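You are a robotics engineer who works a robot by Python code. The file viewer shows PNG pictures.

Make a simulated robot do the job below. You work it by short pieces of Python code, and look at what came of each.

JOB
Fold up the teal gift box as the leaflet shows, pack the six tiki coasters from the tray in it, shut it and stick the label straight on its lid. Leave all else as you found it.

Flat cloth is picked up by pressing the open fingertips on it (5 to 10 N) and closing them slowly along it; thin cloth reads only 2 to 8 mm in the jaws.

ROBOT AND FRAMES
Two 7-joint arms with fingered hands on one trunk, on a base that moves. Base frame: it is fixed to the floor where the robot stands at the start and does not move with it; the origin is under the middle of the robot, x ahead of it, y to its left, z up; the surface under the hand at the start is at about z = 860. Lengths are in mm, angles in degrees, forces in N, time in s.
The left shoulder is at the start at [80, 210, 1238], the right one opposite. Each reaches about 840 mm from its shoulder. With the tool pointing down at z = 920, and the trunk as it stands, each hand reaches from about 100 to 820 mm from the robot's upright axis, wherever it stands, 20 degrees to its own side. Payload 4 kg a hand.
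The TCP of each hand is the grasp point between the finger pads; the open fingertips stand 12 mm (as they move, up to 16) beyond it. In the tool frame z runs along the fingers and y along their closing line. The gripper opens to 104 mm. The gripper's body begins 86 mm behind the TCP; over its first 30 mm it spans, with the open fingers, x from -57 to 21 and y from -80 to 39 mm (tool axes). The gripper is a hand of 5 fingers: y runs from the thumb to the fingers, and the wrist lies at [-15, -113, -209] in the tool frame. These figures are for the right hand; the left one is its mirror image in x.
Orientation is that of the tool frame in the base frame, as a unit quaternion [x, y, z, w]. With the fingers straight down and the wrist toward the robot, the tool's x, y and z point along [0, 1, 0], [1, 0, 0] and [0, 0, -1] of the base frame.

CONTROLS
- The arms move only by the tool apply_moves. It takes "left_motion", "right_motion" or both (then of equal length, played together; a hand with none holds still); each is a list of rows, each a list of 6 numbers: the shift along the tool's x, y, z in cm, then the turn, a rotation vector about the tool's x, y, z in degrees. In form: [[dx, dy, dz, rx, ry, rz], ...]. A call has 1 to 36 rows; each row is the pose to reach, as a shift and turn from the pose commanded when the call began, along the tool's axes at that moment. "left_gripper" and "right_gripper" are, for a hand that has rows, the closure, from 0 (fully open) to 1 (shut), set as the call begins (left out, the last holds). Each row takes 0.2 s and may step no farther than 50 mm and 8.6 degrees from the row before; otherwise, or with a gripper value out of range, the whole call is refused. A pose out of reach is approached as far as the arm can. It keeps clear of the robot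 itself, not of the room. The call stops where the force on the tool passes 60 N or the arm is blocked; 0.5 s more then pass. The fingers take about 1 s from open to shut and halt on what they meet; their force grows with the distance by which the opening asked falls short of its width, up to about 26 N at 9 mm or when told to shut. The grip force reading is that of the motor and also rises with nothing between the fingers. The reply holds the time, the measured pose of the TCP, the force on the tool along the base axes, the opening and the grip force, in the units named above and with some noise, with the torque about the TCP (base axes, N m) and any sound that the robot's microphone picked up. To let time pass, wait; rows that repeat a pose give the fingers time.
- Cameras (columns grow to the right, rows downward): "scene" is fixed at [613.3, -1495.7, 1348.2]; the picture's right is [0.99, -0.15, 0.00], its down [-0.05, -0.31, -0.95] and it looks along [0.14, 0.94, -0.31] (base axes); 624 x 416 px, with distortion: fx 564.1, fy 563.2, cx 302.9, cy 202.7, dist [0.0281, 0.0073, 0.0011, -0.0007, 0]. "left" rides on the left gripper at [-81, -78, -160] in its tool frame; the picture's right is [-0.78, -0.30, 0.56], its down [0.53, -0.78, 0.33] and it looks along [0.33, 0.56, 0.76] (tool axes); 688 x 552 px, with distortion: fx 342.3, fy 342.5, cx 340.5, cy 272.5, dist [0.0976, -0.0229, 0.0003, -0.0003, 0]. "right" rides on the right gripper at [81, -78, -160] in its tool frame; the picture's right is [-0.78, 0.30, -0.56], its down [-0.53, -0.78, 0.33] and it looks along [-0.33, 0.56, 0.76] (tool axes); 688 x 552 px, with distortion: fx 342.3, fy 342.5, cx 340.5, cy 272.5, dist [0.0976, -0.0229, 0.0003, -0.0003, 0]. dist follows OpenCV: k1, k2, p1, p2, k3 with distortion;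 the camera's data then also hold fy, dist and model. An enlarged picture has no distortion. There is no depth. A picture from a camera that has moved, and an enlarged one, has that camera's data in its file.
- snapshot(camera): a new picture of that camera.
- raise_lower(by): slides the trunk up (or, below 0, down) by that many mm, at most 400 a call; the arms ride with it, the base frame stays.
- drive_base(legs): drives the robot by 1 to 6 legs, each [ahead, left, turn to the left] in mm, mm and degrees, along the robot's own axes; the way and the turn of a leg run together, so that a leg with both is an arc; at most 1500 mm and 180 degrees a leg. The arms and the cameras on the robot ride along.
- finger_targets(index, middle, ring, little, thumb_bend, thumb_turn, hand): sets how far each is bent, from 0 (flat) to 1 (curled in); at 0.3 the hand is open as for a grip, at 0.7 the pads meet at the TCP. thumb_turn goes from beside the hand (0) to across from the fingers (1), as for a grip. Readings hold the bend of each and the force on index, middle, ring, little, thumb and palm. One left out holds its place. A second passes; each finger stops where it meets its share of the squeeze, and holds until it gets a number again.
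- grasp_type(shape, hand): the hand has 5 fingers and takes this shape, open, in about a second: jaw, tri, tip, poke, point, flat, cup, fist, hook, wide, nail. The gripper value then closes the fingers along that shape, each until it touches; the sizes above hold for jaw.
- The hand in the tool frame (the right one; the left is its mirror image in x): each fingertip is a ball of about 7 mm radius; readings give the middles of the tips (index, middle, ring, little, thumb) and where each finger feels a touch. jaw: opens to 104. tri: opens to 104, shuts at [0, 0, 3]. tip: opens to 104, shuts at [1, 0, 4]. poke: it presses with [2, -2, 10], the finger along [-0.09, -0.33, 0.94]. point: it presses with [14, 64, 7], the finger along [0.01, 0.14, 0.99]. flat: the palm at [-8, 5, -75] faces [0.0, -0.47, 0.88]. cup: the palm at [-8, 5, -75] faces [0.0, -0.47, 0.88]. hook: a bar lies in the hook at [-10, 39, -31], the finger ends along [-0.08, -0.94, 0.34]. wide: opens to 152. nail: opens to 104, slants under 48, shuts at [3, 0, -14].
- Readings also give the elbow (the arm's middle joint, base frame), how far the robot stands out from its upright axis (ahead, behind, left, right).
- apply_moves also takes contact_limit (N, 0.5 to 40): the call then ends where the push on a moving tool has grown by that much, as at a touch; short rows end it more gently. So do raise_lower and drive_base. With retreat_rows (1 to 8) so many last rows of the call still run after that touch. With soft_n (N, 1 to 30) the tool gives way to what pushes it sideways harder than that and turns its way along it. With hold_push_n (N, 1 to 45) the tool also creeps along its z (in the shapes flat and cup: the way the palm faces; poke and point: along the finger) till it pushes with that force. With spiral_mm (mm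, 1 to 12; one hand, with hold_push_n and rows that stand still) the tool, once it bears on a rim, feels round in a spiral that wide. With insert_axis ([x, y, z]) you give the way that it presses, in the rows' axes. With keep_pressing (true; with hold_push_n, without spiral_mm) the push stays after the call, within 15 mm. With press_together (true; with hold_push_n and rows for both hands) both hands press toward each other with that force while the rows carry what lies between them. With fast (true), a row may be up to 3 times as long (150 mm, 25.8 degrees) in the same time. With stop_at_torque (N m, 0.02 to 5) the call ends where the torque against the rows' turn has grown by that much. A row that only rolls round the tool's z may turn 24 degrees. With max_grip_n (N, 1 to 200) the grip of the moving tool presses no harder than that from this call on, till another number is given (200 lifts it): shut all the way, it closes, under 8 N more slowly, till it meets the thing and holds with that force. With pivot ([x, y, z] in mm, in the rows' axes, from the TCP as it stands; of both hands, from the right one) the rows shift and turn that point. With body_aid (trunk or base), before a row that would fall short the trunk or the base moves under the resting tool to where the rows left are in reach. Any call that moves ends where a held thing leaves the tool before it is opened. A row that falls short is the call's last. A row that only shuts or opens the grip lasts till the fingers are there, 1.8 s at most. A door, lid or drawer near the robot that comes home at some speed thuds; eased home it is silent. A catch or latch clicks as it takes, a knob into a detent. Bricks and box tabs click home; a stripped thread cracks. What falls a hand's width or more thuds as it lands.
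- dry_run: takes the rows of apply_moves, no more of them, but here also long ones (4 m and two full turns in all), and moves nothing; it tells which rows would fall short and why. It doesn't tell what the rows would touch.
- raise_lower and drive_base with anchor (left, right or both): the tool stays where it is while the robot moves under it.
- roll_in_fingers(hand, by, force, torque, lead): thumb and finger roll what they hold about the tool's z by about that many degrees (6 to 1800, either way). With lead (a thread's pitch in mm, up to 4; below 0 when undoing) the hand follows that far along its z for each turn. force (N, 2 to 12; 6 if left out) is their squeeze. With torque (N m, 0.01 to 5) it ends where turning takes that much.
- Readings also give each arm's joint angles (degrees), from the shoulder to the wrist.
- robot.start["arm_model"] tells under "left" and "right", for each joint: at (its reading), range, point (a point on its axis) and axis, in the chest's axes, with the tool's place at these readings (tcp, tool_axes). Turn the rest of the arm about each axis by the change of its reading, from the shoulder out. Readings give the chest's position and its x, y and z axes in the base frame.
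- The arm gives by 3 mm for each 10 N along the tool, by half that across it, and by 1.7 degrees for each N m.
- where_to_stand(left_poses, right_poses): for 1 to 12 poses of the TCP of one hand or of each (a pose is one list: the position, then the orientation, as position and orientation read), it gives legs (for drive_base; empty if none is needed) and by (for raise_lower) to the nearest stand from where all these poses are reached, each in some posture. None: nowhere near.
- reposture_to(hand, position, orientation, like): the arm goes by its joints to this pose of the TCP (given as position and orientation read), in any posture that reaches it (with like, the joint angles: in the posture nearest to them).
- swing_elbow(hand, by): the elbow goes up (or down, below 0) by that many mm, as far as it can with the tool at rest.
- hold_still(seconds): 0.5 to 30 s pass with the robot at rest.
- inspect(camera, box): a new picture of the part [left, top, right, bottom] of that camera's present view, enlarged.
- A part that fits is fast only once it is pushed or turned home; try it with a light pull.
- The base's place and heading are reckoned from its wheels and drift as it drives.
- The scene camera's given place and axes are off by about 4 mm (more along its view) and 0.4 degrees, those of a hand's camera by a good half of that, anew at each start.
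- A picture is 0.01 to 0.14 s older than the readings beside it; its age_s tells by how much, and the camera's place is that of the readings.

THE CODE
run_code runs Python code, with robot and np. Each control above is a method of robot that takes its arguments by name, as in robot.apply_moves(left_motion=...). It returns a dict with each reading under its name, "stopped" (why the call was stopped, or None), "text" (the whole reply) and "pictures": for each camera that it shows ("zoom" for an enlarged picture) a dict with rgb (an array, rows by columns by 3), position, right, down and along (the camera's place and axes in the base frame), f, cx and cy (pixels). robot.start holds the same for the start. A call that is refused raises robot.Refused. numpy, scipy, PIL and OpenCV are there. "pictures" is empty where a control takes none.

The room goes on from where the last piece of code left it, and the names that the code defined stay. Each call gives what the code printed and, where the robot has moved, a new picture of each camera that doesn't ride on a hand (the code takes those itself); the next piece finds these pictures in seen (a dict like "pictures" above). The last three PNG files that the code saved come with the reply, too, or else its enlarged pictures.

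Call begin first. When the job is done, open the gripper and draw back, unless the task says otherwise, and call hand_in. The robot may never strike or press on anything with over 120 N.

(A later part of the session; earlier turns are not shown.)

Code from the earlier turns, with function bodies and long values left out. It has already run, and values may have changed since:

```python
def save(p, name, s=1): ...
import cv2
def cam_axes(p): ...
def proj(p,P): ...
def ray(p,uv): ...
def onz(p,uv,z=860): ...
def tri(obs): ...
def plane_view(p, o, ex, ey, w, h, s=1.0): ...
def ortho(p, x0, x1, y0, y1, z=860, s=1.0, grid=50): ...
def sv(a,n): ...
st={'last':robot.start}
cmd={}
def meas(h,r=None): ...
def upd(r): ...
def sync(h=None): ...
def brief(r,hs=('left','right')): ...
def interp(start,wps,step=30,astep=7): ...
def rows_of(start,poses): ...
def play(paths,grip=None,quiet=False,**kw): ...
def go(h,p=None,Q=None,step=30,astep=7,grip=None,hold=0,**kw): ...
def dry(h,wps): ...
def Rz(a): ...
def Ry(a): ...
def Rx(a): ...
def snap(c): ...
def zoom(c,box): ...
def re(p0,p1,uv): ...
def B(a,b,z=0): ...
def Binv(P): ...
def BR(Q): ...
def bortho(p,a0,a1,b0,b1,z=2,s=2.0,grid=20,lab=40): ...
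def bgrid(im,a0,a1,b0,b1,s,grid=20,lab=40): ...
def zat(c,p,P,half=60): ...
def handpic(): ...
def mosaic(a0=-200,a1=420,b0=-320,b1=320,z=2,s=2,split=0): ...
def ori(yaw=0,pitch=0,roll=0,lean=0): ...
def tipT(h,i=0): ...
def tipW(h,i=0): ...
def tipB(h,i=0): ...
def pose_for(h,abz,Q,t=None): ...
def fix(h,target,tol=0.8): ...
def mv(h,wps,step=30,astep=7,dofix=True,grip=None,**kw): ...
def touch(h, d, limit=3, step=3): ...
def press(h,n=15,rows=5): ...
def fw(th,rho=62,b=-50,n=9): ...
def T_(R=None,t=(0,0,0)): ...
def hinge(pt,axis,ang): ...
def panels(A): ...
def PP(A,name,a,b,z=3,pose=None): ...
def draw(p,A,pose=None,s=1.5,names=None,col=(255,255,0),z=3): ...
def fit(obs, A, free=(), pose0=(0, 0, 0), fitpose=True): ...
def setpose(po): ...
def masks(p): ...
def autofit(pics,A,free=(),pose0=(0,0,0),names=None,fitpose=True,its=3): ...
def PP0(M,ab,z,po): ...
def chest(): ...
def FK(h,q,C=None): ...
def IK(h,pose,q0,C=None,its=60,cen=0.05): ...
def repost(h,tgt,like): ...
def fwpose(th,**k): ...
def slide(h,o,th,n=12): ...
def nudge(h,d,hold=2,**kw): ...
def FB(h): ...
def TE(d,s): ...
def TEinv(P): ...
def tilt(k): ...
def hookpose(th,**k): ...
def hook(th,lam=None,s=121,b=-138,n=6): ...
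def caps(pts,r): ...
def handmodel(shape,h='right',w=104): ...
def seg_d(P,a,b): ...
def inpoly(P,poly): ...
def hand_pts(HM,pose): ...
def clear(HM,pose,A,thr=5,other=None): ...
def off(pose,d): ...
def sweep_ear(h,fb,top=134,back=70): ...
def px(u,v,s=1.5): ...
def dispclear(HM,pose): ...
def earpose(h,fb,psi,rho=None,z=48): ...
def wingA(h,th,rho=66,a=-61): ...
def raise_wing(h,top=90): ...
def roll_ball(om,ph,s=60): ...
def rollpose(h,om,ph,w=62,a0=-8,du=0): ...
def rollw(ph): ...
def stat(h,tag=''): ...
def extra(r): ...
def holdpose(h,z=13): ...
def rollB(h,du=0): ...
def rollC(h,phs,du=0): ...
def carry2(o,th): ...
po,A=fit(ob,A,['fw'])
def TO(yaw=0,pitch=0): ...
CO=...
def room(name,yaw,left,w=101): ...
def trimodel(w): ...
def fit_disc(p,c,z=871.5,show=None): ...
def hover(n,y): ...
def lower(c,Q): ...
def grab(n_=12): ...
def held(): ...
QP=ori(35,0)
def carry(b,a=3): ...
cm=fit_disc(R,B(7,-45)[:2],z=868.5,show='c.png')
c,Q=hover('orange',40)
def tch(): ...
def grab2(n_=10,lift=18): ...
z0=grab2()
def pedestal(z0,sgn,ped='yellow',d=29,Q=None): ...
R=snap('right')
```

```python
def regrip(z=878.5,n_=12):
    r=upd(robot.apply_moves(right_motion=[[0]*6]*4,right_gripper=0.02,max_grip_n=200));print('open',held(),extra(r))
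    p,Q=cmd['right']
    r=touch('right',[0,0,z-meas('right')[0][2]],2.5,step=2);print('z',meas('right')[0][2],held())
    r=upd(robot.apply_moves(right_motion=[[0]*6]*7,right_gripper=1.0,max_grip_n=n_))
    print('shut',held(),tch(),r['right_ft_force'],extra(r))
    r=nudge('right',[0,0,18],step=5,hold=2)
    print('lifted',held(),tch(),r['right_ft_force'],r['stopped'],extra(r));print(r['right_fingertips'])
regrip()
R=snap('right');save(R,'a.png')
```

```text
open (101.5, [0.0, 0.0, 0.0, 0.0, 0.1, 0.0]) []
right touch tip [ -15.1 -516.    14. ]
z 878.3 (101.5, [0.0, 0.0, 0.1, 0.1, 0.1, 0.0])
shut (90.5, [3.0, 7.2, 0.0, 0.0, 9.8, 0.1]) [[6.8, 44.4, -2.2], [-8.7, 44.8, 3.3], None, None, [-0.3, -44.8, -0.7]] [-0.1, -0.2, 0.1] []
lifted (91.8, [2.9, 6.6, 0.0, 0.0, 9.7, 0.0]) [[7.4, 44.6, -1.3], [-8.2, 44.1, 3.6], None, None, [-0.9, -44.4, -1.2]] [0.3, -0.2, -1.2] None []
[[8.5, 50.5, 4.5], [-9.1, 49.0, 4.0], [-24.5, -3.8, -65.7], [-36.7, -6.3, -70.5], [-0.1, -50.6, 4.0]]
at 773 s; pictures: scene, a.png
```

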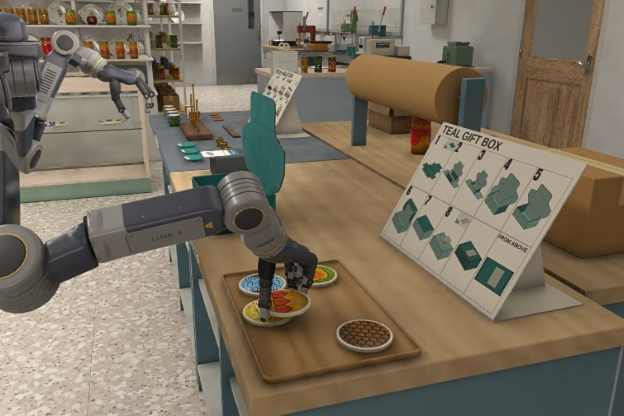

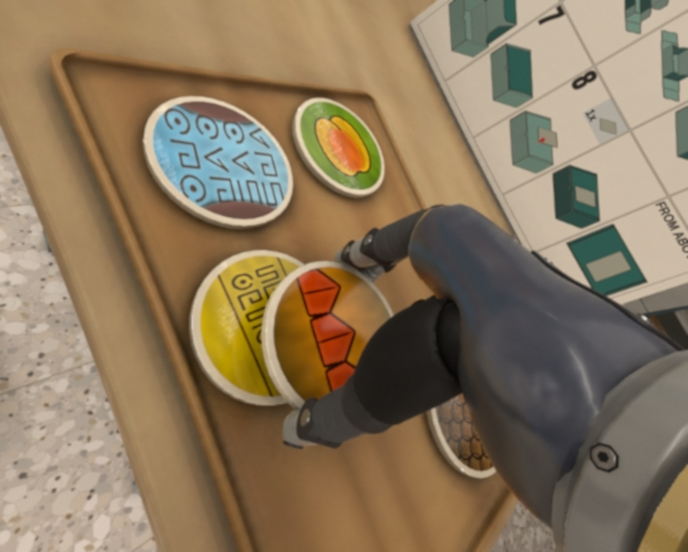

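```python
def carry(a,b,QP=QP):
    p,Q=cmd['right']
    up=np.r_[p[:2],985]
    tgt=B(a,b,128)
    ok=mv('right',[(up,Q),(tgt,QP)],step=22,astep=4,dofix=False);print(held(),tch())
    return ok
def setdown(zs=30,dz=-24):
    p,Q=cmd['right'];t=np.r_[p[:2],860+zs]
    ok=mv('right',[(t,Q)],step=16);print(held(),tch())
    r=touch('right',[0,0,dz],2.0,step=2);print(held(),tch(),'TCP',Binv(meas('right')[0]),extra(r))
def release():
    r=upd(robot.apply_moves(right_motion=[[0]*6]*4,right_gripper=0.04,max_grip_n=200));print('open',held(),r['right_ft_force'],extra(r))
    p,Q=cmd['right']
    mv('right',[(np.r_[p[:2],p[2]+12],Q)],step=6,dofix=False)
    mv('right',[(np.r_[p[:2],1000],Q)],step=25,dofix=False)
ok=carry(0,54)
R=snap('right');save(R,'a.png')
```

```text
right tip [ 33.   91.7 116.5] F [-0.  -0.2 -1.9] J [-27.7  76.5 -65.5  40.9  45.2 -61.9  29.2] elbow [-219.5 -293.   297. ]
(90.7, [2.1, 7.1, 0.1, 0.0, 8.7, 0.0]) [[7.0, 43.9, -2.2], [-6.9, 42.8, 3.7], None, None, [-1.6, -45.0, 0.1]]
at 780 s; pictures: scene, a.png
```

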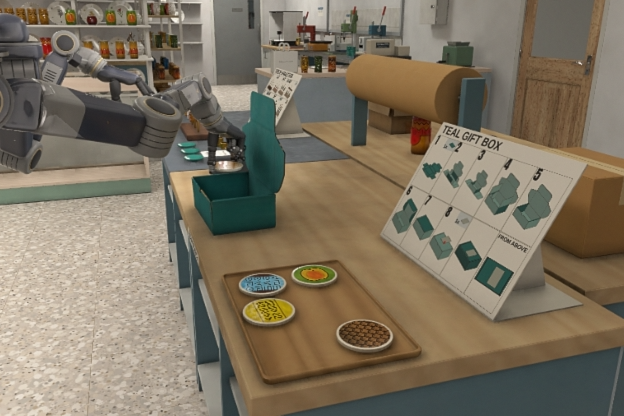

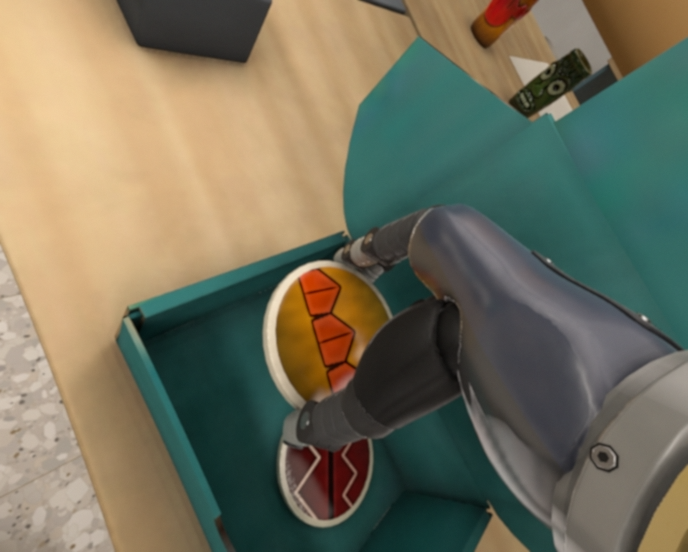

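```python
mv('right',[(B(-6,52,120),QP)],step=10)
setdown(26,-18)
```

```text
right tip [ 30.6  88.1 114.9] F [ 1.   0.9 -0.5] J [-27.   75.9 -65.3  42.1  44.9 -62.6  30. ] elbow [-216.3 -297.2  295.4]
right tip [28.9 88.3 21.4] F [-0.7 -0.2 -1.3] J [-30.   68.  -66.9  34.4  41.5 -51.   30.3] elbow [-235.1 -291.3  261.6]
(90.6, [2.0, 7.1, 0.0, 0.1, 8.8, 0.0]) [[7.6, 43.4, -2.8], [-7.4, 44.0, 3.9], None, None, [-0.8, -45.3, -0.2]]
R p [622.1 -46.7 876.6] cmd-p [0. 0. 0.] dR 0.0 F [ 0.2 -0.1  0.6] w 90.0 ff [4.4 7.1 0.  0.1 9.9 0. ]
STOPPED: stopped in row 8 (right hand): the force on the tool changed by as much as was asked; the commanded pose now lies on the row's line, as far along as the tool got
  >> right joints allow a turn about the tool's z of: [40.0, -40.0] | stopped in row 8 (right hand): the force on the tool changed by as much as was asked; the commanded pose now lies on the row's line, as far along as the tool got
right touch tip [29.1 90.3  9.8]
(90.0, [4.4, 7.1, 0.0, 0.1, 9.9, 0.0]) [[7.0, 41.4, 0.2], [-8.8, 43.5, 6.3], None, None, [-0.1, -45.8, 0.2]] TCP [-6.2 54.7 16.6] ["stopped in row 8 (right hand): the force on the tool changed by as much as was asked; the commanded pose now lies on the row's line, as far along as the tool got"]
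at 787 s; pictures: scene
```

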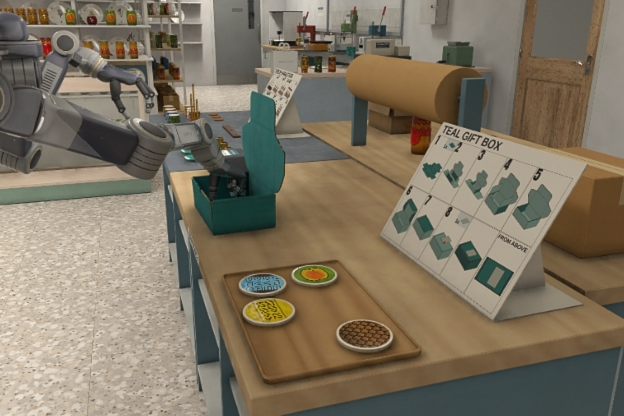

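```python
release()
R=snap('right');save(R,'c.png')
for y in range(-60,70,5): print(y,round(room('blue',y,['green','brown','yellow']),1),end='; ')
print()
for y in range(-60,95,5): print(y,round(room('green',y,['brown','yellow']),1),end='; ')
print()
for y in range(-60,95,5): print(y,round(room('brown',y,['yellow']),1),end='; ')
```

```text
open (96.2, [0.3, 0.6, 0.1, 0.0, 0.0, 0.1]) [-0.5, -0.9, 0.4] []
right tip [34.  94.6 23.4] F [-0.2 -0.4 -0.8] J [-30.8  68.2 -66.1  32.9  41.5 -50.6  29.6] elbow [-240.  -284.1  260.3]
right tip [ 34.9  95.4 134.4] F [ 0.2 -0.8  0.2] J [-28.1  77.  -63.3  41.1  44.4 -63.9  29.2] elbow [-218.8 -291.2  303.9]
-60 -4.6; -55 -1.8; -50 1.3; -45 4.7; -40 8.5; -35 5.9; -30 3.1; -25 0.8; -20 -1.2; -15 -2.7; -10 -3.8; -5 -4.5; 0 -4.7; 5 -4.5; 10 -3.9; 15 -4.1; 20 -3.4; 25 -1.7; 30 0.8; 35 3.9; 40 2.6; 45 -0.5; 50 -3.3; 55 -5.7; 60 -7.7; 65 -9.3; 
-60 -9; -55 -11.2; -50 -8.1; -45 -4.6; -40 -0.9; -35 2.9; -30 0.9; -25 -0.8; -20 -2.0; -15 -2.8; -10 -3.1; -5 -3.0; 0 -3.3; 5 -3.8; 10 -4.0; 15 -3.6; 20 -2.9; 25 -1.7; 30 -0.1; 35 -3.3; 40 -6.7; 45 -9.8; 50 -12.6; 55 -9; 60 -9.1; 65 -12.1; 70 -9; 75 -9; 80 -9; 85 -9; 90 -9; 
-60 -2.4; -55 -0.4; -50 2.1; -45 2.1; -40 -0.8; -35 -3.2; -30 -5.2; -25 -6.9; -20 -8.1; -15 -8.9; -10 -9.2; -5 -9.1; 0 -9.4; 5 -9.9; 10 -10.0; 15 -9.7; 20 -9.0; 25 -7.8; 30 -6.1; 35 -4.1; 40 -1.7; 45 1.1; 50 4.3; 55 3.9; 60 1.2; 65 -1.1; 70 -3.0; 75 -4.5; 80 -5.6; 85 -6.3; 90 -6.5;
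at 791 s; pictures: scene, c.png
```

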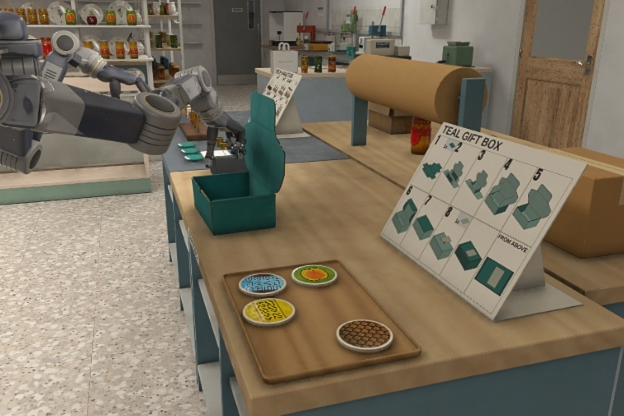

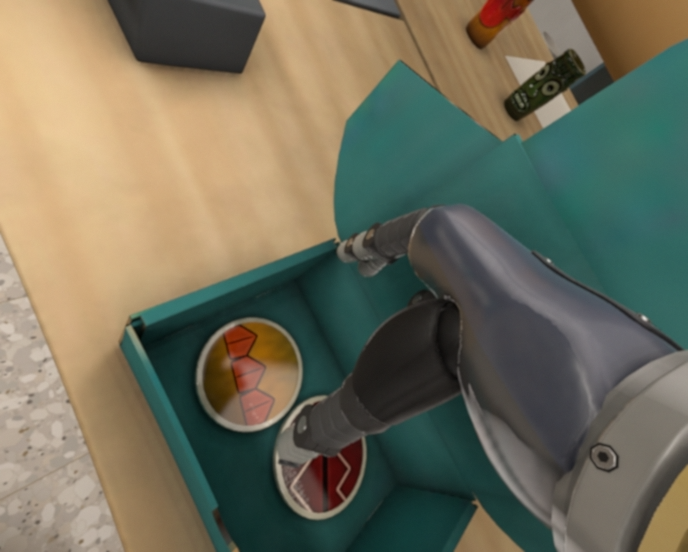

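```python
print(dry('right',[(B(-30,0,150),QP),(np.r_[CO['blue'],1010],TO(-40)),(np.r_[CO['blue'],876],TO(-40))])[:300])
mv('right',[(B(-30,0,150),QP)],dofix=False)
c,Q=hover('blue',-40)
print(c)
```

```text
every row is in reach
right fingertips at the last pose, as now bent (base frame): [[733.0, -547.0, 872.0], [724.0, -563.0, 872.0], [661.0, -543.0, 931.0], [654.0, -552.0, 938.0], [631.0, -495.0, 874.0]]
right tip [ 10.7  41.6 145.8] F [ 0.1 -0.2  0.6] J [-16.   72.4 -63.9  62.4  41.8 -72.1  33.6] elbow [-211.6 -348.4  282. ]
right tip [  -4.9 -458.    61. ] F [ 0.2 -0.2  1.1] J [  40.    49.4  -75.6   97.7   12.2 -100.9   78.2] elbow [-341.4 -562.6  182.3]
disc score 40 shift (np.float64(-0.25), np.float64(-5.0)) R 40.5
[ 682.  -529.6]
at 797 s; pictures: scene, b.png, a.png
```

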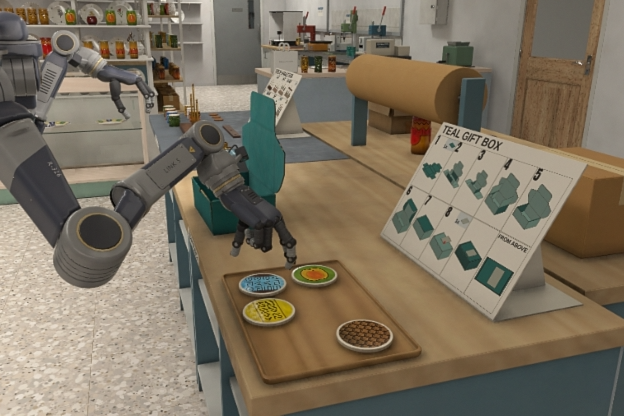

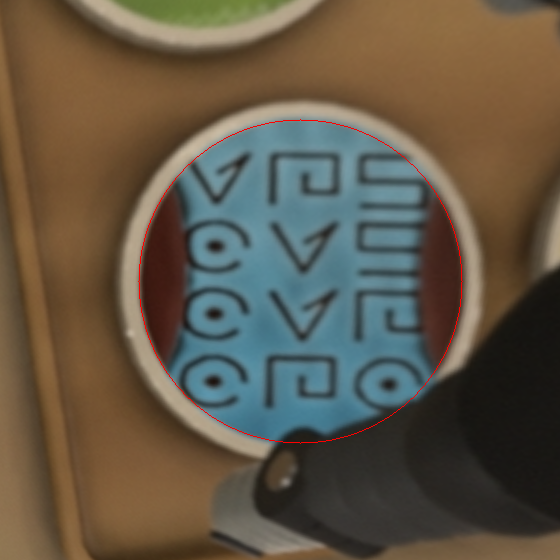

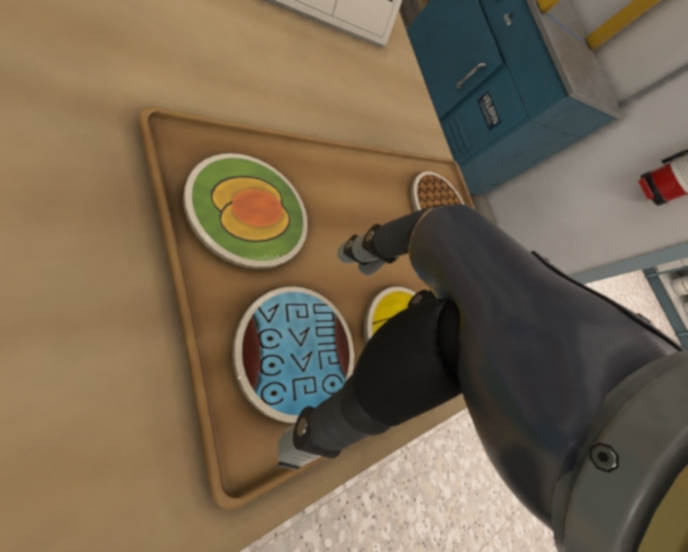

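```python
def grab2(n_=10,lift=18):
    r=upd(robot.apply_moves(right_motion=[[0]*6]*3,hold_push_n=5));sync('right')
    r=upd(robot.apply_moves(right_motion=[[0]*6]*7,hold_push_n=4,right_gripper=1.0,max_grip_n=n_));sync('right')
    z0=meas('right')[0][2]
    print('shut',held(),'F',r['right_ft_force'],'z',z0,[round(float(tipW('right',i)[2]),1) for i in(0,1,4)],tch(),extra(r))
    r=nudge('right',[0,0,lift],step=5,hold=1)
    print('lifted',held(),'F',r['right_ft_force'],r['stopped'],tch(),extra(r))
    return 80<r['right_gripper_width']<96 and r['right_finger forces'][4]>5
c=np.array([682.3,-528.5]);CO['yellow']=(684,-635)
lower(c,Q)
if meas('right')[0][2]<879.5:
    ok=grab2()
    if ok:
        P=pedestal(0,+1)
        R=snap('right');save(R,'a.png')
```

```text
right tip [  -4.5 -461.5   23.9] F [-0.8  0.6 -0.1] J [ 42.8  46.  -79.8  95.3   9.4 -95.4  78.8] elbow [-356.5 -563.8  166.8]
R p [ 682.9 -528.7  877.2] cmd-p [0. 0. 0.] dR 0.0 F [ 0.3 -0.1  0. ] w 97.8 ff [0.  0.2 0.1 0.  0.  0. ]
STOPPED: stopped in row 8 (right hand): the force on the tool changed by as much as was asked; the commanded pose now lies on the row's line, as far along as the tool got
  >> right joints allow a turn about the tool's z of: [40.0, -230.0] | stopped in row 8 (right hand): the force on the tool changed by as much as was asked; the commanded pose now lies on the row's line, as far along as the tool got
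right touch tip [  -3.5 -461.3   12.9]
TCP z 877.2 [np.float64(872.9), np.float64(872.2), np.float64(875.1)]
shut (90.4, [1.9, 7.8, 0.0, 0.1, 5.8, 0.0]) F [0.0, -0.8, 5.4] z 874.2 [868.8, 871.9, 871.0] [[7.7, 46.2, 7.9], [-8.5, 45.0, 6.8], None, None, [-0.4, -46.4, 4.8]] []
lifted (90.4, [0.7, 6.6, 0.1, 0.1, 7.5, 0.0]) F [-0.3, -0.6, 0.5] None [[7.9, 42.7, 3.2], [-7.8, 43.2, 5.1], None, None, [-1.0, -45.0, 3.8]] []
right tip [ -11.4 -541.3   27. ] F [-0.7  0.5 -0.5] J [ 56.5  46.8 -79.9  95.6  12.5 -87.9  68.1] elbow [-398.1 -591.9  173.6]
(90.4, [0.4, 6.4, 0.1, 0.1, 7.4, 0.0]) [[7.9, 43.1, 4.9], [-8.5, 42.6, 4.5], None, None, [-0.7, -45.8, 2.9]]
R p [ 697.6 -609.9  885.5] cmd-p [0. 0. 0.] dR 0.0 F [ 0.3 -0.1  0.1] w 90.8 ff [0.4 6.8 0.1 0.  7.3 0. ]
STOPPED: stopped in row 6 (right hand): the force on the tool changed by as much as was asked; the commanded pose now lies on the row's line, as far along as the tool got
  >> right joints allow a turn about the tool's z of: [50.0, -210.0] | stopped in row 6 (right hand): the force on the tool changed by as much as was asked; the commanded pose now lies on the row's line, as far along as the tool got
right touch tip [ -11.2 -540.4   19.7]
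(90.8, [0.4, 6.8, 0.1, 0.0, 7.3, 0.0]) [[6.7, 41.9, 3.8], [-8.8, 43.1, 4.1], None, None, [-1.2, -46.7, 4.0]] z 885.5 ["stopped in row 6 (right hand): the force on the tool changed by as much as was asked; the commanded pose now lies on the row's line, as far along as the tool got"]
at 809 s; pictures: scene, a.png
```

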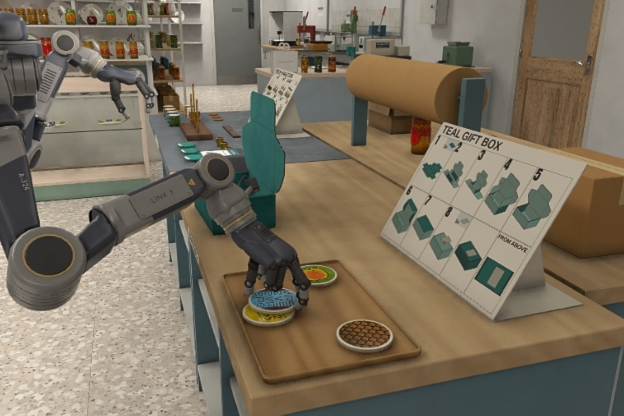

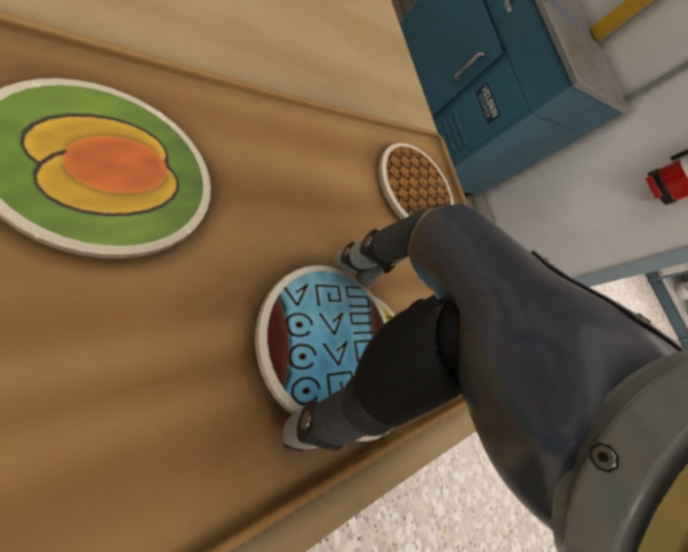

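```python
def regrip(z=878.5,n_=12,sh=(0,0)):
    r=upd(robot.apply_moves(right_motion=[[0]*6]*4,right_gripper=0.02,max_grip_n=200));print('open',held(),extra(r))
    p,Q=cmd['right']
    if any(sh): go('right',p+Q.apply([sh[0],sh[1],0]),hold=1,quiet=True)
    r=touch('right',[0,0,z-meas('right')[0][2]],2.5,step=2);print('z',meas('right')[0][2],held())
    r=upd(robot.apply_moves(right_motion=[[0]*6]*7,right_gripper=1.0,max_grip_n=n_))
    print('shut',held(),tch(),r['right_ft_force'],extra(r))
    r=nudge('right',[0,0,18],step=5,hold=2)
    print('lifted',held(),tch(),r['right_ft_force'],r['stopped'],extra(r));print(r['right_fingertips'])
cb=fit_disc(R,meas('right')[0][:2],z=878.5);p,Q=meas('right');print(Q.inv().apply(np.r_[cb,878]-p))
regrip(sh=(-2.5,-1))
R=snap('right');save(R,'a.png')
```

```text
disc score 27 shift (np.float64(-1.25), np.float64(-2.0)) R 40.5
[-2.3  0.   7.5]
open (97.6, [0.0, 0.0, 0.1, 0.1, 0.0, 0.0]) []
right touch tip [  -8.9 -547.3   14.7]
z 877.6 (97.6, [0.0, 0.1, 0.1, 0.1, 0.0, 0.0])
shut (85.0, [6.4, 4.6, 0.1, 0.0, 11.0, 0.0]) [[7.7, 44.7, 0.5], [-8.6, 45.7, 1.6], None, None, [-1.3, -43.7, 2.1]] [1.1, -0.6, 0.9] []
lifted (84.9, [6.3, 4.4, 0.0, 0.1, 11.1, 0.0]) [[8.2, 44.4, 0.9], [-9.8, 45.7, 0.4], None, None, [0.2, -42.4, 1.1]] [-0.4, -0.5, -1.0] None []
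[[9.0, 49.8, 4.1], [-8.7, 50.8, 4.3], [-25.1, -3.8, -65.9], [-36.2, -6.7, -70.0], [0.1, -49.0, 2.9]]
at 820 s; pictures: scene, a.png
```

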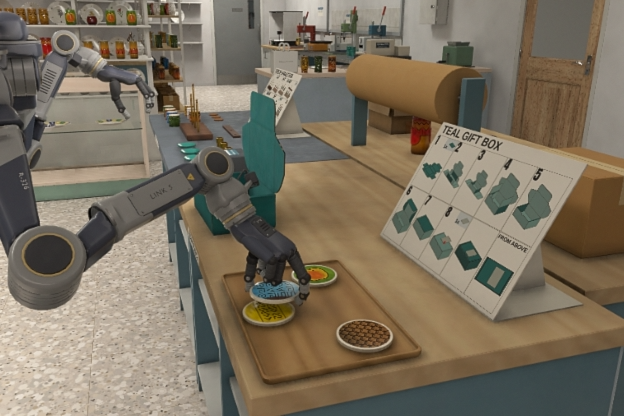

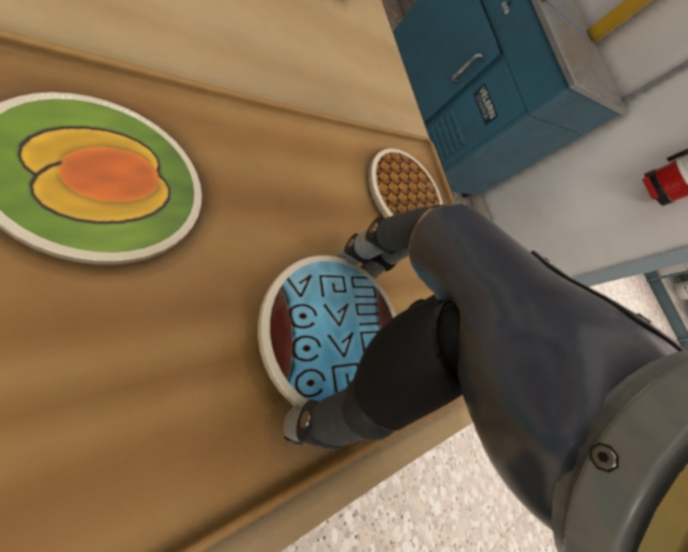

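```python
HM=trimodel(100)
for yaw in (35,45,55):
    for ab in [(17,-39),(13,-40)]:
        print(yaw,ab,[clear(HM,(B(*ab,z),ori(yaw,0)),A,thr=12) for z in (17,60,110)])
print(dry('right',[(np.r_[cmd['right'][0][:2],985],cmd['right'][1]),(B(15,-40,128),ori(45,0)),(B(15,-40,17),ori(45,0))])[:200])
```

```text
35 (17, -39) [['palm-bw 11', 'palm-lid 9', 'index-bw 0', 'tip-base 2', 'tip-bw -0', 'tip-table 5', 'ttip-base 5', 'ttip-table 8'], ['palm-lid 10', 'index-bw 0', 'index-lid 2', 'tip-bw -0', 'tip-lid 6'], ['index-lid 2', 'tip-lid 0']]
35 (13, -40) [['index-bw 4', 'tip-base 2', 'tip-bw 4', 'tip-table 5', 'ttip-base 5', 'ttip-table 8'], ['index-bw 4', 'index-lid 6', 'tip-bw 4', 'tip-lid 9'], ['index-lid 6', 'tip-lid 4']]
45 (17, -39) [['palm-bw 8', 'palm-lid 4', 'index-bw 5', 'index-lid 9', 'tip-base 2', 'tip-bw 5', 'tip-table 5', 'ttip-base 5', 'ttip-table 8'], ['palm-lid 6', 'index-bw 5', 'index-lid 7', 'tip-bw 5', 'tip-lid 10'], ['palm-lid 8', 'index-lid 7', 'tip-lid 5']]
45 (13, -40) [['palm-bw 11', 'palm-lid 8', 'index-bw 9', 'tip-base 2', 'tip-bw 9', 'tip-table 5', 'ttip-base 5', 'ttip-table 8'], ['palm-lid 10', 'index-bw 9', 'index-lid 11', 'tip-bw 9'], ['palm-lid 12', 'index-lid 11', 'tip-lid 9']]
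55 (17, -39) [['palm-bw 5', 'palm-lid 1', 'index-bw 6', 'index-lid 6', 'tip-base 2', 'tip-bw 12', 'tip-table 5', 'ttip-base 5', 'ttip-table 8'], ['palm-lid 3', 'index-bw 12', 'index-lid 8', 'tip-bw 11'], ['palm-lid 5', 'index-lid 10']]
55 (13, -40) [['palm-bw 9', 'palm-lid 5', 'index-bw 10', 'index-lid 10', 'tip-base 2', 'tip-table 5', 'ttip-base 5', 'ttip-table 8'], ['palm-lid 7', 'index-lid 12'], ['palm-lid 9']]
every row is in reach
right fingertips at the last pose, as now bent (base frame): [[682.0, -87.0, 873.0], [697.0, -97.0, 873.0], [681.0, -151.0, 943.0], [690.0, -160.0, 947.0], [636.0, -176.0, 873.0]
at 820 s; pictures: scene
```

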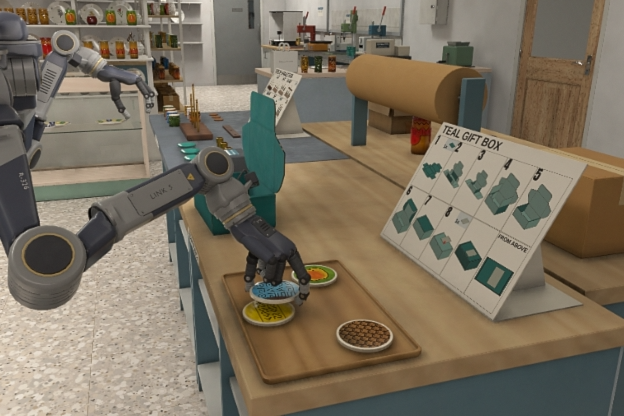

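```python
def carry(a,b,QP):
    p,Q=cmd['right']
    up=np.r_[p[:2],988]
    ok=mv('right',[(up,Q),(B(-25,-170,128),QP),(B(a,b,124),QP)],step=22,astep=4);print(held(),tch())
    return ok and 80<st['last']['right_gripper_width']<96
Q45=ori(45,0)
if carry(13,-39,Q45):
    setdown(32,-22)
R=snap('right');save(R,'a.png')
```

```text
right tip [ 42.4   3.1 118.3] F [ 0.2 -0.5 -0.5] J [ -9.   72.6 -67.8  56.1  55.2 -61.5  12.8] elbow [-205.5 -385.9  285.5]
(85.7, [6.4, 4.1, 0.0, 0.1, 10.5, 0.0]) [[7.6, 45.0, 0.6], [-8.2, 44.7, 1.2], None, None, [0.1, -44.3, 0.0]]
right tip [41.2  1.3 28.5] F [0.1 0.9 0.3] J [-10.2  64.9 -70.7  50.4  52.1 -51.5  11. ] elbow [-222.6 -382.4  244. ]
(84.8, [7.1, 3.8, 0.0, 0.1, 10.9, 0.0]) [[8.8, 44.9, 0.8], [-7.8, 44.6, 0.9], None, None, [0.0, -44.4, 0.0]]
R p [ 661.7 -134.4  879. ] cmd-p [0. 0. 0.] dR 0.0 F [1.3 0.3 0. ] w 84.7 ff [ 6.8  4.7  0.   0.  10.2  0. ]
STOPPED: stopped in row 10 (right hand): the force on the tool changed by as much as was asked; the commanded pose now lies on the row's line, as far along as the tool got
  >> right joints allow a turn about the tool's z of: [80.0, -40.0] | stopped in row 10 (right hand): the force on the tool changed by as much as was asked; the commanded pose now lies on the row's line, as far along as the tool got
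right touch tip [42.6  0.5 15.3]
(84.7, [6.8, 4.7, 0.0, 0.0, 10.2, 0.0]) [[8.1, 45.4, 0.8], [-7.6, 44.7, 3.1], None, None, [-0.3, -44.0, 0.4]] TCP [ 13.7 -39.5  19. ] ["stopped in row 10 (right hand): the force on the tool changed by as much as was asked; the commanded pose now lies on the row's line, as far along as the tool got"]
at 834 s; pictures: scene, a.png
```

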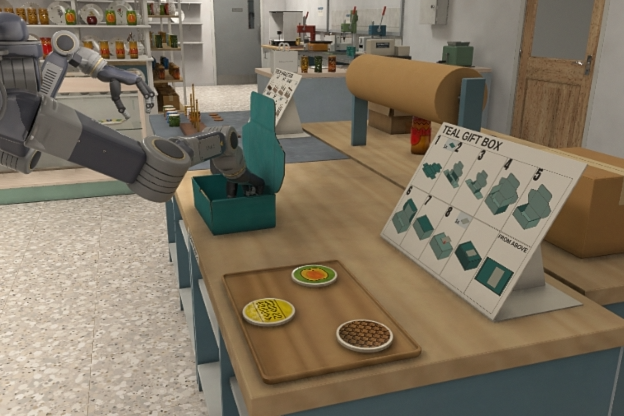

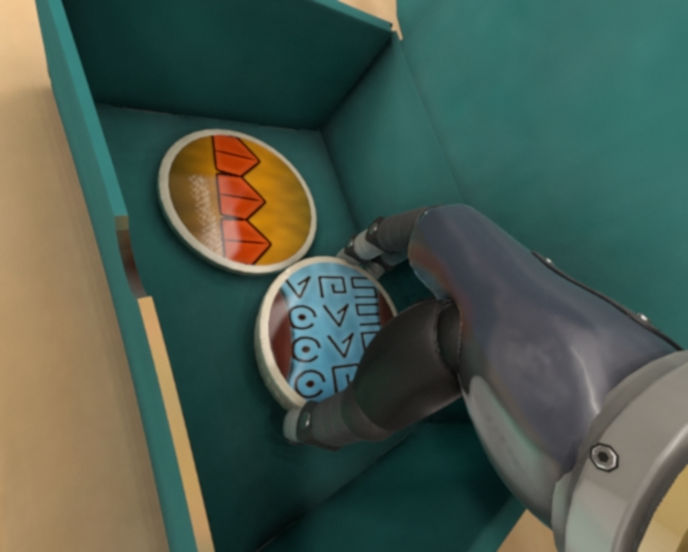

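```python
release()
R=snap('right');save(R,'c.png')
mv('right',[(B(-25,-150,150),Q45)],dofix=False)
print(dry('right',[(np.r_[CO['green'],1010],TO(-36)),(np.r_[CO['green'],876],TO(-36))])[:300])
CO['green']=(787,-502)
c,Q=hover('green',-36)
print(c)
```

```text
open (97.5, [0.0, 0.0, 0.1, 0.0, 0.1, 0.0]) [0.2, 0.4, -0.3] []
right tip [47.5  6.8 25.3] F [-0.4 -0.5 -0.6] J [-10.4  64.5 -70.2  50.   51.8 -51.2  10.5] elbow [-221.6 -378.8  245.5]
right tip [ 46.9   7.9 133.7] F [-0.1  0.2 -0.3] J [ -9.1  74.1 -66.2  57.   55.4 -64.2  13. ] elbow [-202.3 -385.5  290.2]
right tip [   8.2 -103.9  142.5] F [-0.3 -0.1  0.5] J [ 13.1  68.4 -68.   82.4  56.5 -71.   12.3] elbow [-235.2 -493.2  257.8]
every row is in reach
right fingertips at the last pose, as now bent (base frame): [[843.0, -516.0, 871.0], [834.0, -532.0, 870.0], [771.0, -518.0, 929.0], [765.0, -528.0, 936.0], [737.0, -472.0, 872.0]]
right tip [ 106.  -453.7   62.3] F [-0.2  0.9  0.4] J [ 27.3  60.5 -69.9  72.1  20.1 -86.3  72.4] elbow [-278.2 -544.   226.7]
disc score 44 shift (np.float64(0.5), np.float64(-2.5)) R 40.5
[ 787.5 -504.5]
at 844 s; pictures: scene, c.png, b.png, a.png
```

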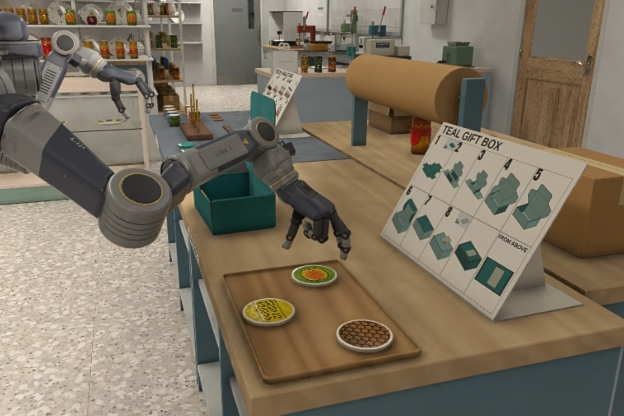

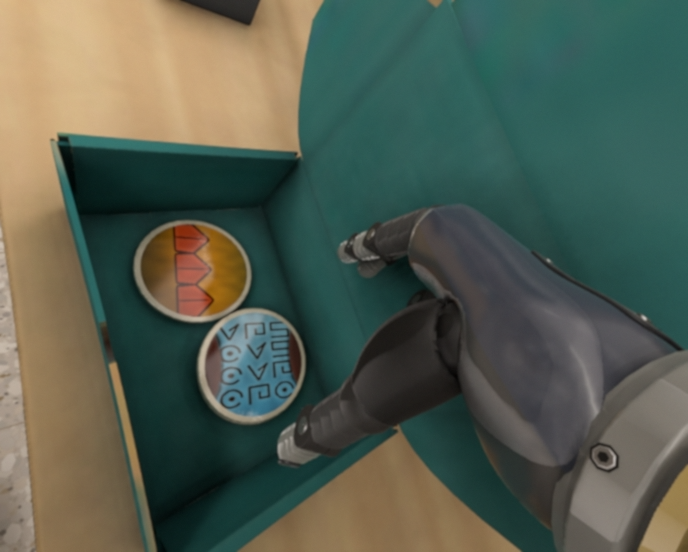

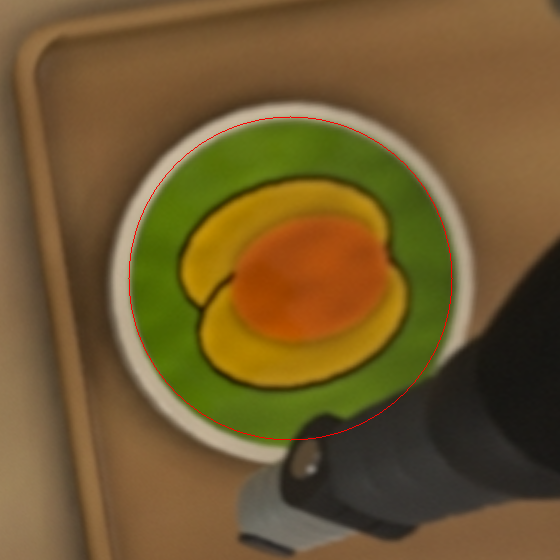

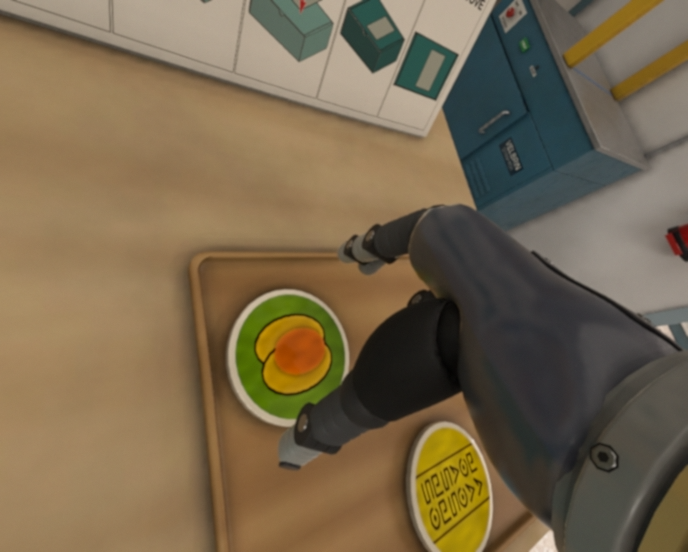

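```python
c=np.array([787.,-504.5])
lower(c,Q)
if meas('right')[0][2]<879.5:
    ok=grab2()
    if ok:
        P=pedestal(0,+1)
        R=snap('right');save(R,'a.png')
        cb=fit_disc(R,meas('right')[0][:2],z=878.5);p,Q=meas('right');print(Q.inv().apply(np.r_[cb,878]-p))
```

```text
right tip [ 107.1 -454.8   23.5] F [0.2 0.1 0.4] J [ 27.3  56.5 -71.4  69.3  16.6 -81.4  73.6] elbow [-290.  -541.7  207.4]
R p [ 788.5 -504.6  876.1] cmd-p [0. 0. 0.] dR 0.0 F [0.1 0.3 0.3] w 99.0 ff [0.1 0.1 0.  0.  0.1 0. ]
STOPPED: stopped in row 9 (right hand): the force on the tool changed by as much as was asked; the commanded pose now lies on the row's line, as far along as the tool got
  >> right joints allow a turn about the tool's z of: [70.0, -130.0] | stopped in row 9 (right hand): the force on the tool changed by as much as was asked; the commanded pose now lies on the row's line, as far along as the tool got
right touch tip [ 107.7 -456.3   11.8]
TCP z 876.1 [np.float64(871.8), np.float64(873.5), np.float64(874.2)]
shut (89.9, [1.9, 5.0, 0.0, 0.0, 7.3, 0.0]) F [-0.6, -0.5, 4.8] z 875.2 [871.4, 872.9, 871.5] [[7.2, 45.8, 5.9], [-9.5, 46.1, 6.6], None, None, [-0.3, -49.3, 5.8]] []
lifted (89.4, [0.9, 7.0, 0.1, 0.1, 8.1, 0.1]) F [0.4, -0.7, -1.2] None [[8.4, 43.8, 4.0], [-8.4, 43.8, 3.5], None, None, [-0.2, -44.5, 3.0]] []
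right tip [ -11.4 -536.3   25.9] F [ 0.7 -0.1 -0.9] J [ 58.8  46.9 -82.1  97.   13.1 -85.   65.7] elbow [-406.6 -597.   169.2]
(88.8, [0.9, 6.7, 0.0, 0.0, 7.7, 0.0]) [[7.8, 44.4, 4.9], [-7.7, 44.7, 5.6], None, None, [-1.3, -44.7, 2.9]]
R p [ 697.2 -609.5  885.1] cmd-p [0. 0. 0.] dR 0.0 F [-0.6  0.6  0.2] w 89.5 ff [1.  6.5 0.  0.1 7.4 0. ]
STOPPED: stopped in row 6 (right hand): the force on the tool changed by as much as was asked; the commanded pose now lies on the row's line, as far along as the tool got
  >> right joints allow a turn about the tool's z of: [120.0, -210.0] | stopped in row 6 (right hand): the force on the tool changed by as much as was asked; the commanded pose now lies on the row's line, as far along as the tool got
right touch tip [  -8.4 -535.8   21.4]
(89.5, [1.0, 6.5, 0.0, 0.1, 7.4, 0.0]) [[8.1, 44.2, 3.6], [-7.8, 43.5, 4.2], None, None, [-1.7, -44.7, 2.7]] z 885.1 ["stopped in row 6 (right hand): the force on the tool changed by as much as was asked; the commanded pose now lies on the row's line, as far along as the tool got"]
disc score 34 shift (np.float64(2.0), np.float64(-1.5)) R 40
[-0.4  2.4  7.1]
at 856 s; pictures: scene, a.png
```

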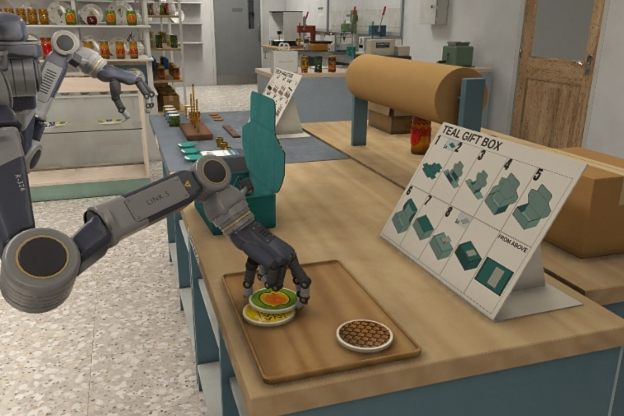

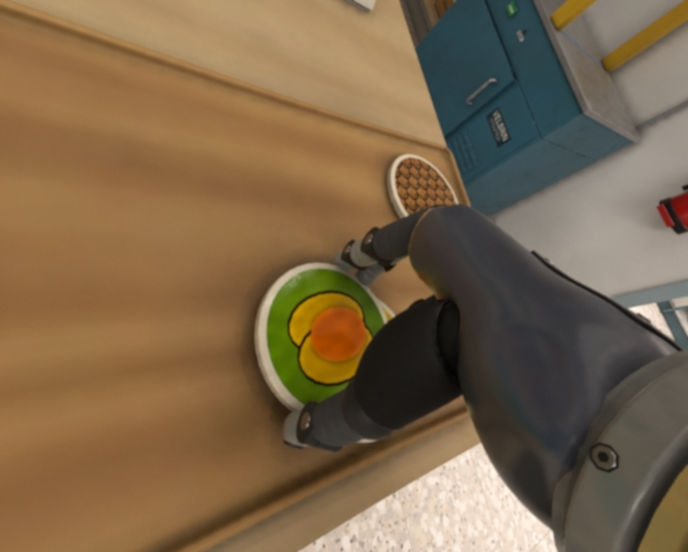

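```python
regrip(sh=(-1.5,0))
t=tch();ff=st['last']['right_finger forces']
good=all(t[i] is not None and t[i][2]<4.5 for i in (0,1,4)) and min(ff[0],ff[1])>1.5
print('good',good)
if good and carry(-6,53,QP):
    setdown(32,-22)
R=snap('right');save(R,'a.png')
```

```text
open (101.4, [0.0, 0.0, 0.1, 0.0, 0.0, 0.1]) []
right touch tip [  -7.1 -541.2   16.3]
z 879.8 (101.4, [0.0, 0.1, 0.0, 0.0, 0.1, 0.0])
shut (90.2, [4.4, 6.4, 0.1, 0.0, 10.9, 0.0]) [[7.7, 43.2, -1.0], [-9.7, 43.5, 4.0], None, None, [-0.1, -46.3, -0.6]] [-0.1, 0.4, 1.0] []
lifted (90.2, [4.0, 6.4, 0.0, 0.0, 10.7, 0.1]) [[8.0, 43.2, -0.8], [-8.8, 42.8, 3.2], None, None, [-0.3, -45.5, -0.6]] [-0.5, -1.3, -0.8] None []
[[7.4, 49.8, 5.8], [-9.4, 47.0, 3.7], [-24.7, -4.7, -64.4], [-36.9, -4.5, -70.9], [0.1, -52.1, 2.2]]
good True
right tip [ 32.   85.6 119.8] F [-0.  -0.2 -0.8] J [-26.8  76.3 -66.5  42.5  45.1 -62.5  30.9] elbow [-216.  -296.8  302.7]
(91.2, [2.4, 6.6, 0.1, 0.0, 9.3, 0.0]) [[7.6, 43.2, 0.1], [-8.7, 42.4, 3.9], None, None, [-0.1, -46.4, -0.9]]
right tip [32.9 85.5 25.1] F [ 0.3 -0.6 -0.5] J [-29.6  69.1 -68.9  34.5  43.  -51.2  30.8] elbow [-232.  -290.1  262.3]
(91.2, [2.4, 6.8, 0.0, 0.0, 9.3, 0.0]) [[7.2, 42.8, -0.4], [-9.7, 42.9, 4.5], None, None, [0.1, -46.0, -0.3]]
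R p [624.3 -47.8 878.5] cmd-p [0. 0. 0.] dR 0.0 F [-0.2 -0.1  0.2] w 91.2 ff [2.4 6.6 0.  0.  9.8 0. ]
STOPPED: stopped in row 9 (right hand): the force on the tool changed by as much as was asked; the commanded pose now lies on the row's line, as far along as the tool got
  >> right joints allow a turn about the tool's z of: [40.0, -40.0] | stopped in row 9 (right hand): the force on the tool changed by as much as was asked; the commanded pose now lies on the row's line, as far along as the tool got
right touch tip [32.4 87.5 12.3]
(91.2, [2.4, 6.6, 0.0, 0.0, 9.8, 0.0]) [[7.2, 43.5, 0.2], [-9.1, 43.3, 3.5], None, None, [-0.7, -46.1, -0.2]] TCP [-4.3 53.1 18.5] ["stopped in row 9 (right hand): the force on the tool changed by as much as was asked; the commanded pose now lies on the row's line, as far along as the tool got"]
at 877 s; pictures: scene, a.png
```

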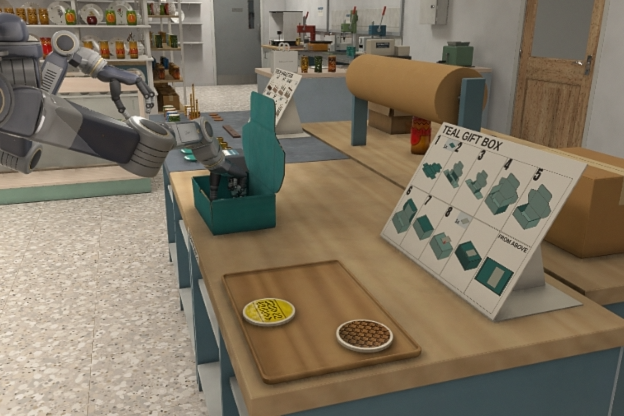

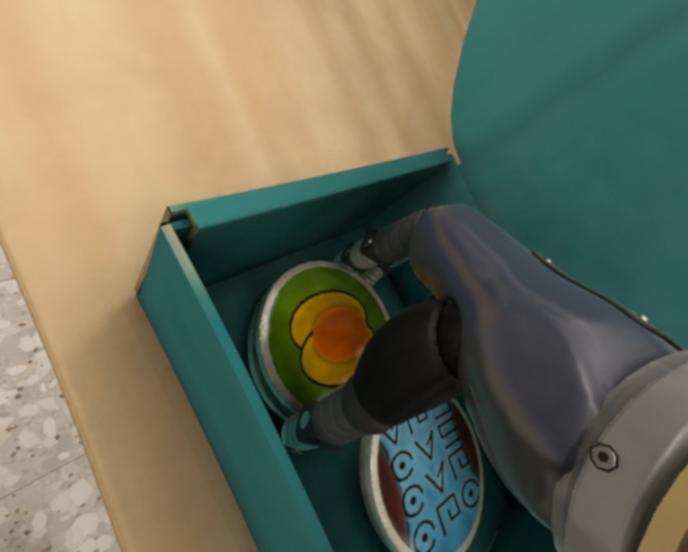

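```python
release()
R=snap('right');save(R,'c.png')
mv('right',[(B(-25,-150,150),Q45),(np.r_[740,-600,1000],TO(45))],dofix=False)
for y in (52,-48):
    print(y,dry('right',[(np.r_[CO['brown'],960],TO(y)),(np.r_[CO['brown'],925],TO(y)),(np.r_[CO['brown'],874],TO(y))])[:600])
R=snap('right');save(R,'a.png')
```

```text
open (95.8, [0.0, 0.0, 0.1, 0.1, 0.1, 0.1]) [-0.2, -0.4, 0.4] []
right tip [37.  91.2 28.2] F [-0.4  0.4 -0.9] J [-29.9  69.  -68.3  34.   42.6 -51.1  30.5] elbow [-234.9 -288.4  264.7]
right tip [ 37.3  91.1 138.5] F [-0.8  0.3  1. ] J [-27.1  78.3 -65.7  42.1  46.3 -64.5  30. ] elbow [-217.2 -293.9  304.2]
right tip [  27.6 -467.8  137.6] F [ 0.1  0.3 -0.8] J [ 54.   63.2 -57.2  74.7  76.  -80.5 -36.6] elbow [-361.5 -628.4  235.4]
52 right hand would fall short: row 3 (row 3: joint 4 at its end (1 is at the shoulder); short by 43.0 mm and 0.0 degrees; the last pose is in reach with the trunk moved by -100.0 mm; with body_aid the robot looks for a place from which the rows are in reach)
right fingertips at the last pose, as now bent (base frame): [[848.0, -678.0, 871.0], [863.0, -687.0, 870.0], [846.0, -751.0, 930.0], [854.0, -758.0, 936.0], [799.0, -783.0, 872.0]]
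-48 every row is in reach
right fingertips at the last pose, as now bent (base frame): [[877.0, -762.0, 871.0], [866.0, -775.0, 870.0], [806.0, -747.0, 930.0], [797.0, -754.0, 936.0], [783.0, -695.0, 872.0]]
at 887 s; pictures: scene, c.png, a.png
```

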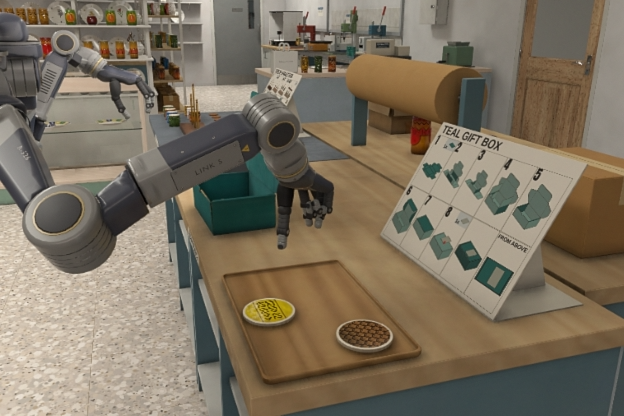

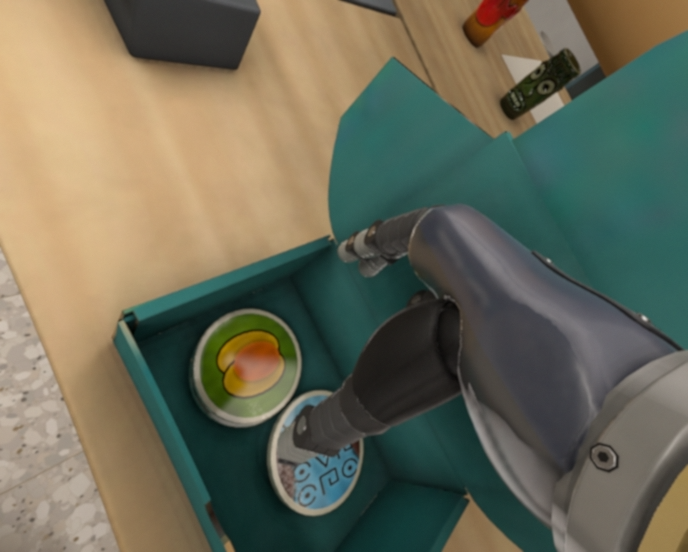

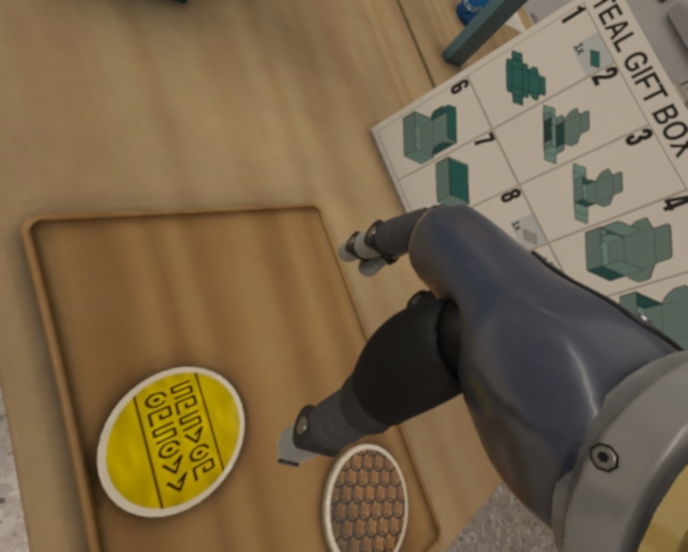

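```python
mv('right',[(np.r_[760,-650,1000],TO(-48))],dofix=False)
c,Q=hover('brown',-48)
print(c)
im=plane_view(snap('right'),[c[0]+90,c[1]+90,868],[0,-1,0],[-1,0,0],180,180,4).copy()
for t in([8.6,57,0],[-8.8,57.5,0],[0,-58,0]):
    w=Q.apply(t);cv2.circle(im,(int((90-w[1])*4),int((90-w[0])*4)),32,(0,255,0),1)
sv(im,'c.png')
```

```text
right tip [  40.9 -603.   137.8] F [-0.2  0.5 -0.3] J [ 45.6  61.3 -61.1  85.2  20.7 -98.2  63.9] elbow [-334.7 -601.9  227.4]
right tip [  92.  -696.5   63.1] F [ 1.  -0.  -0.2] J [ 44.3  61.2 -60.5  59.2  20.3 -74.7  54.9] elbow [-328.9 -600.1  226.5]
disc score 41 shift (np.float64(1.75), np.float64(-2.25)) R 40.5
[ 830.8 -733. ]
at 893 s; pictures: scene, b.png, a.png, c.png
```

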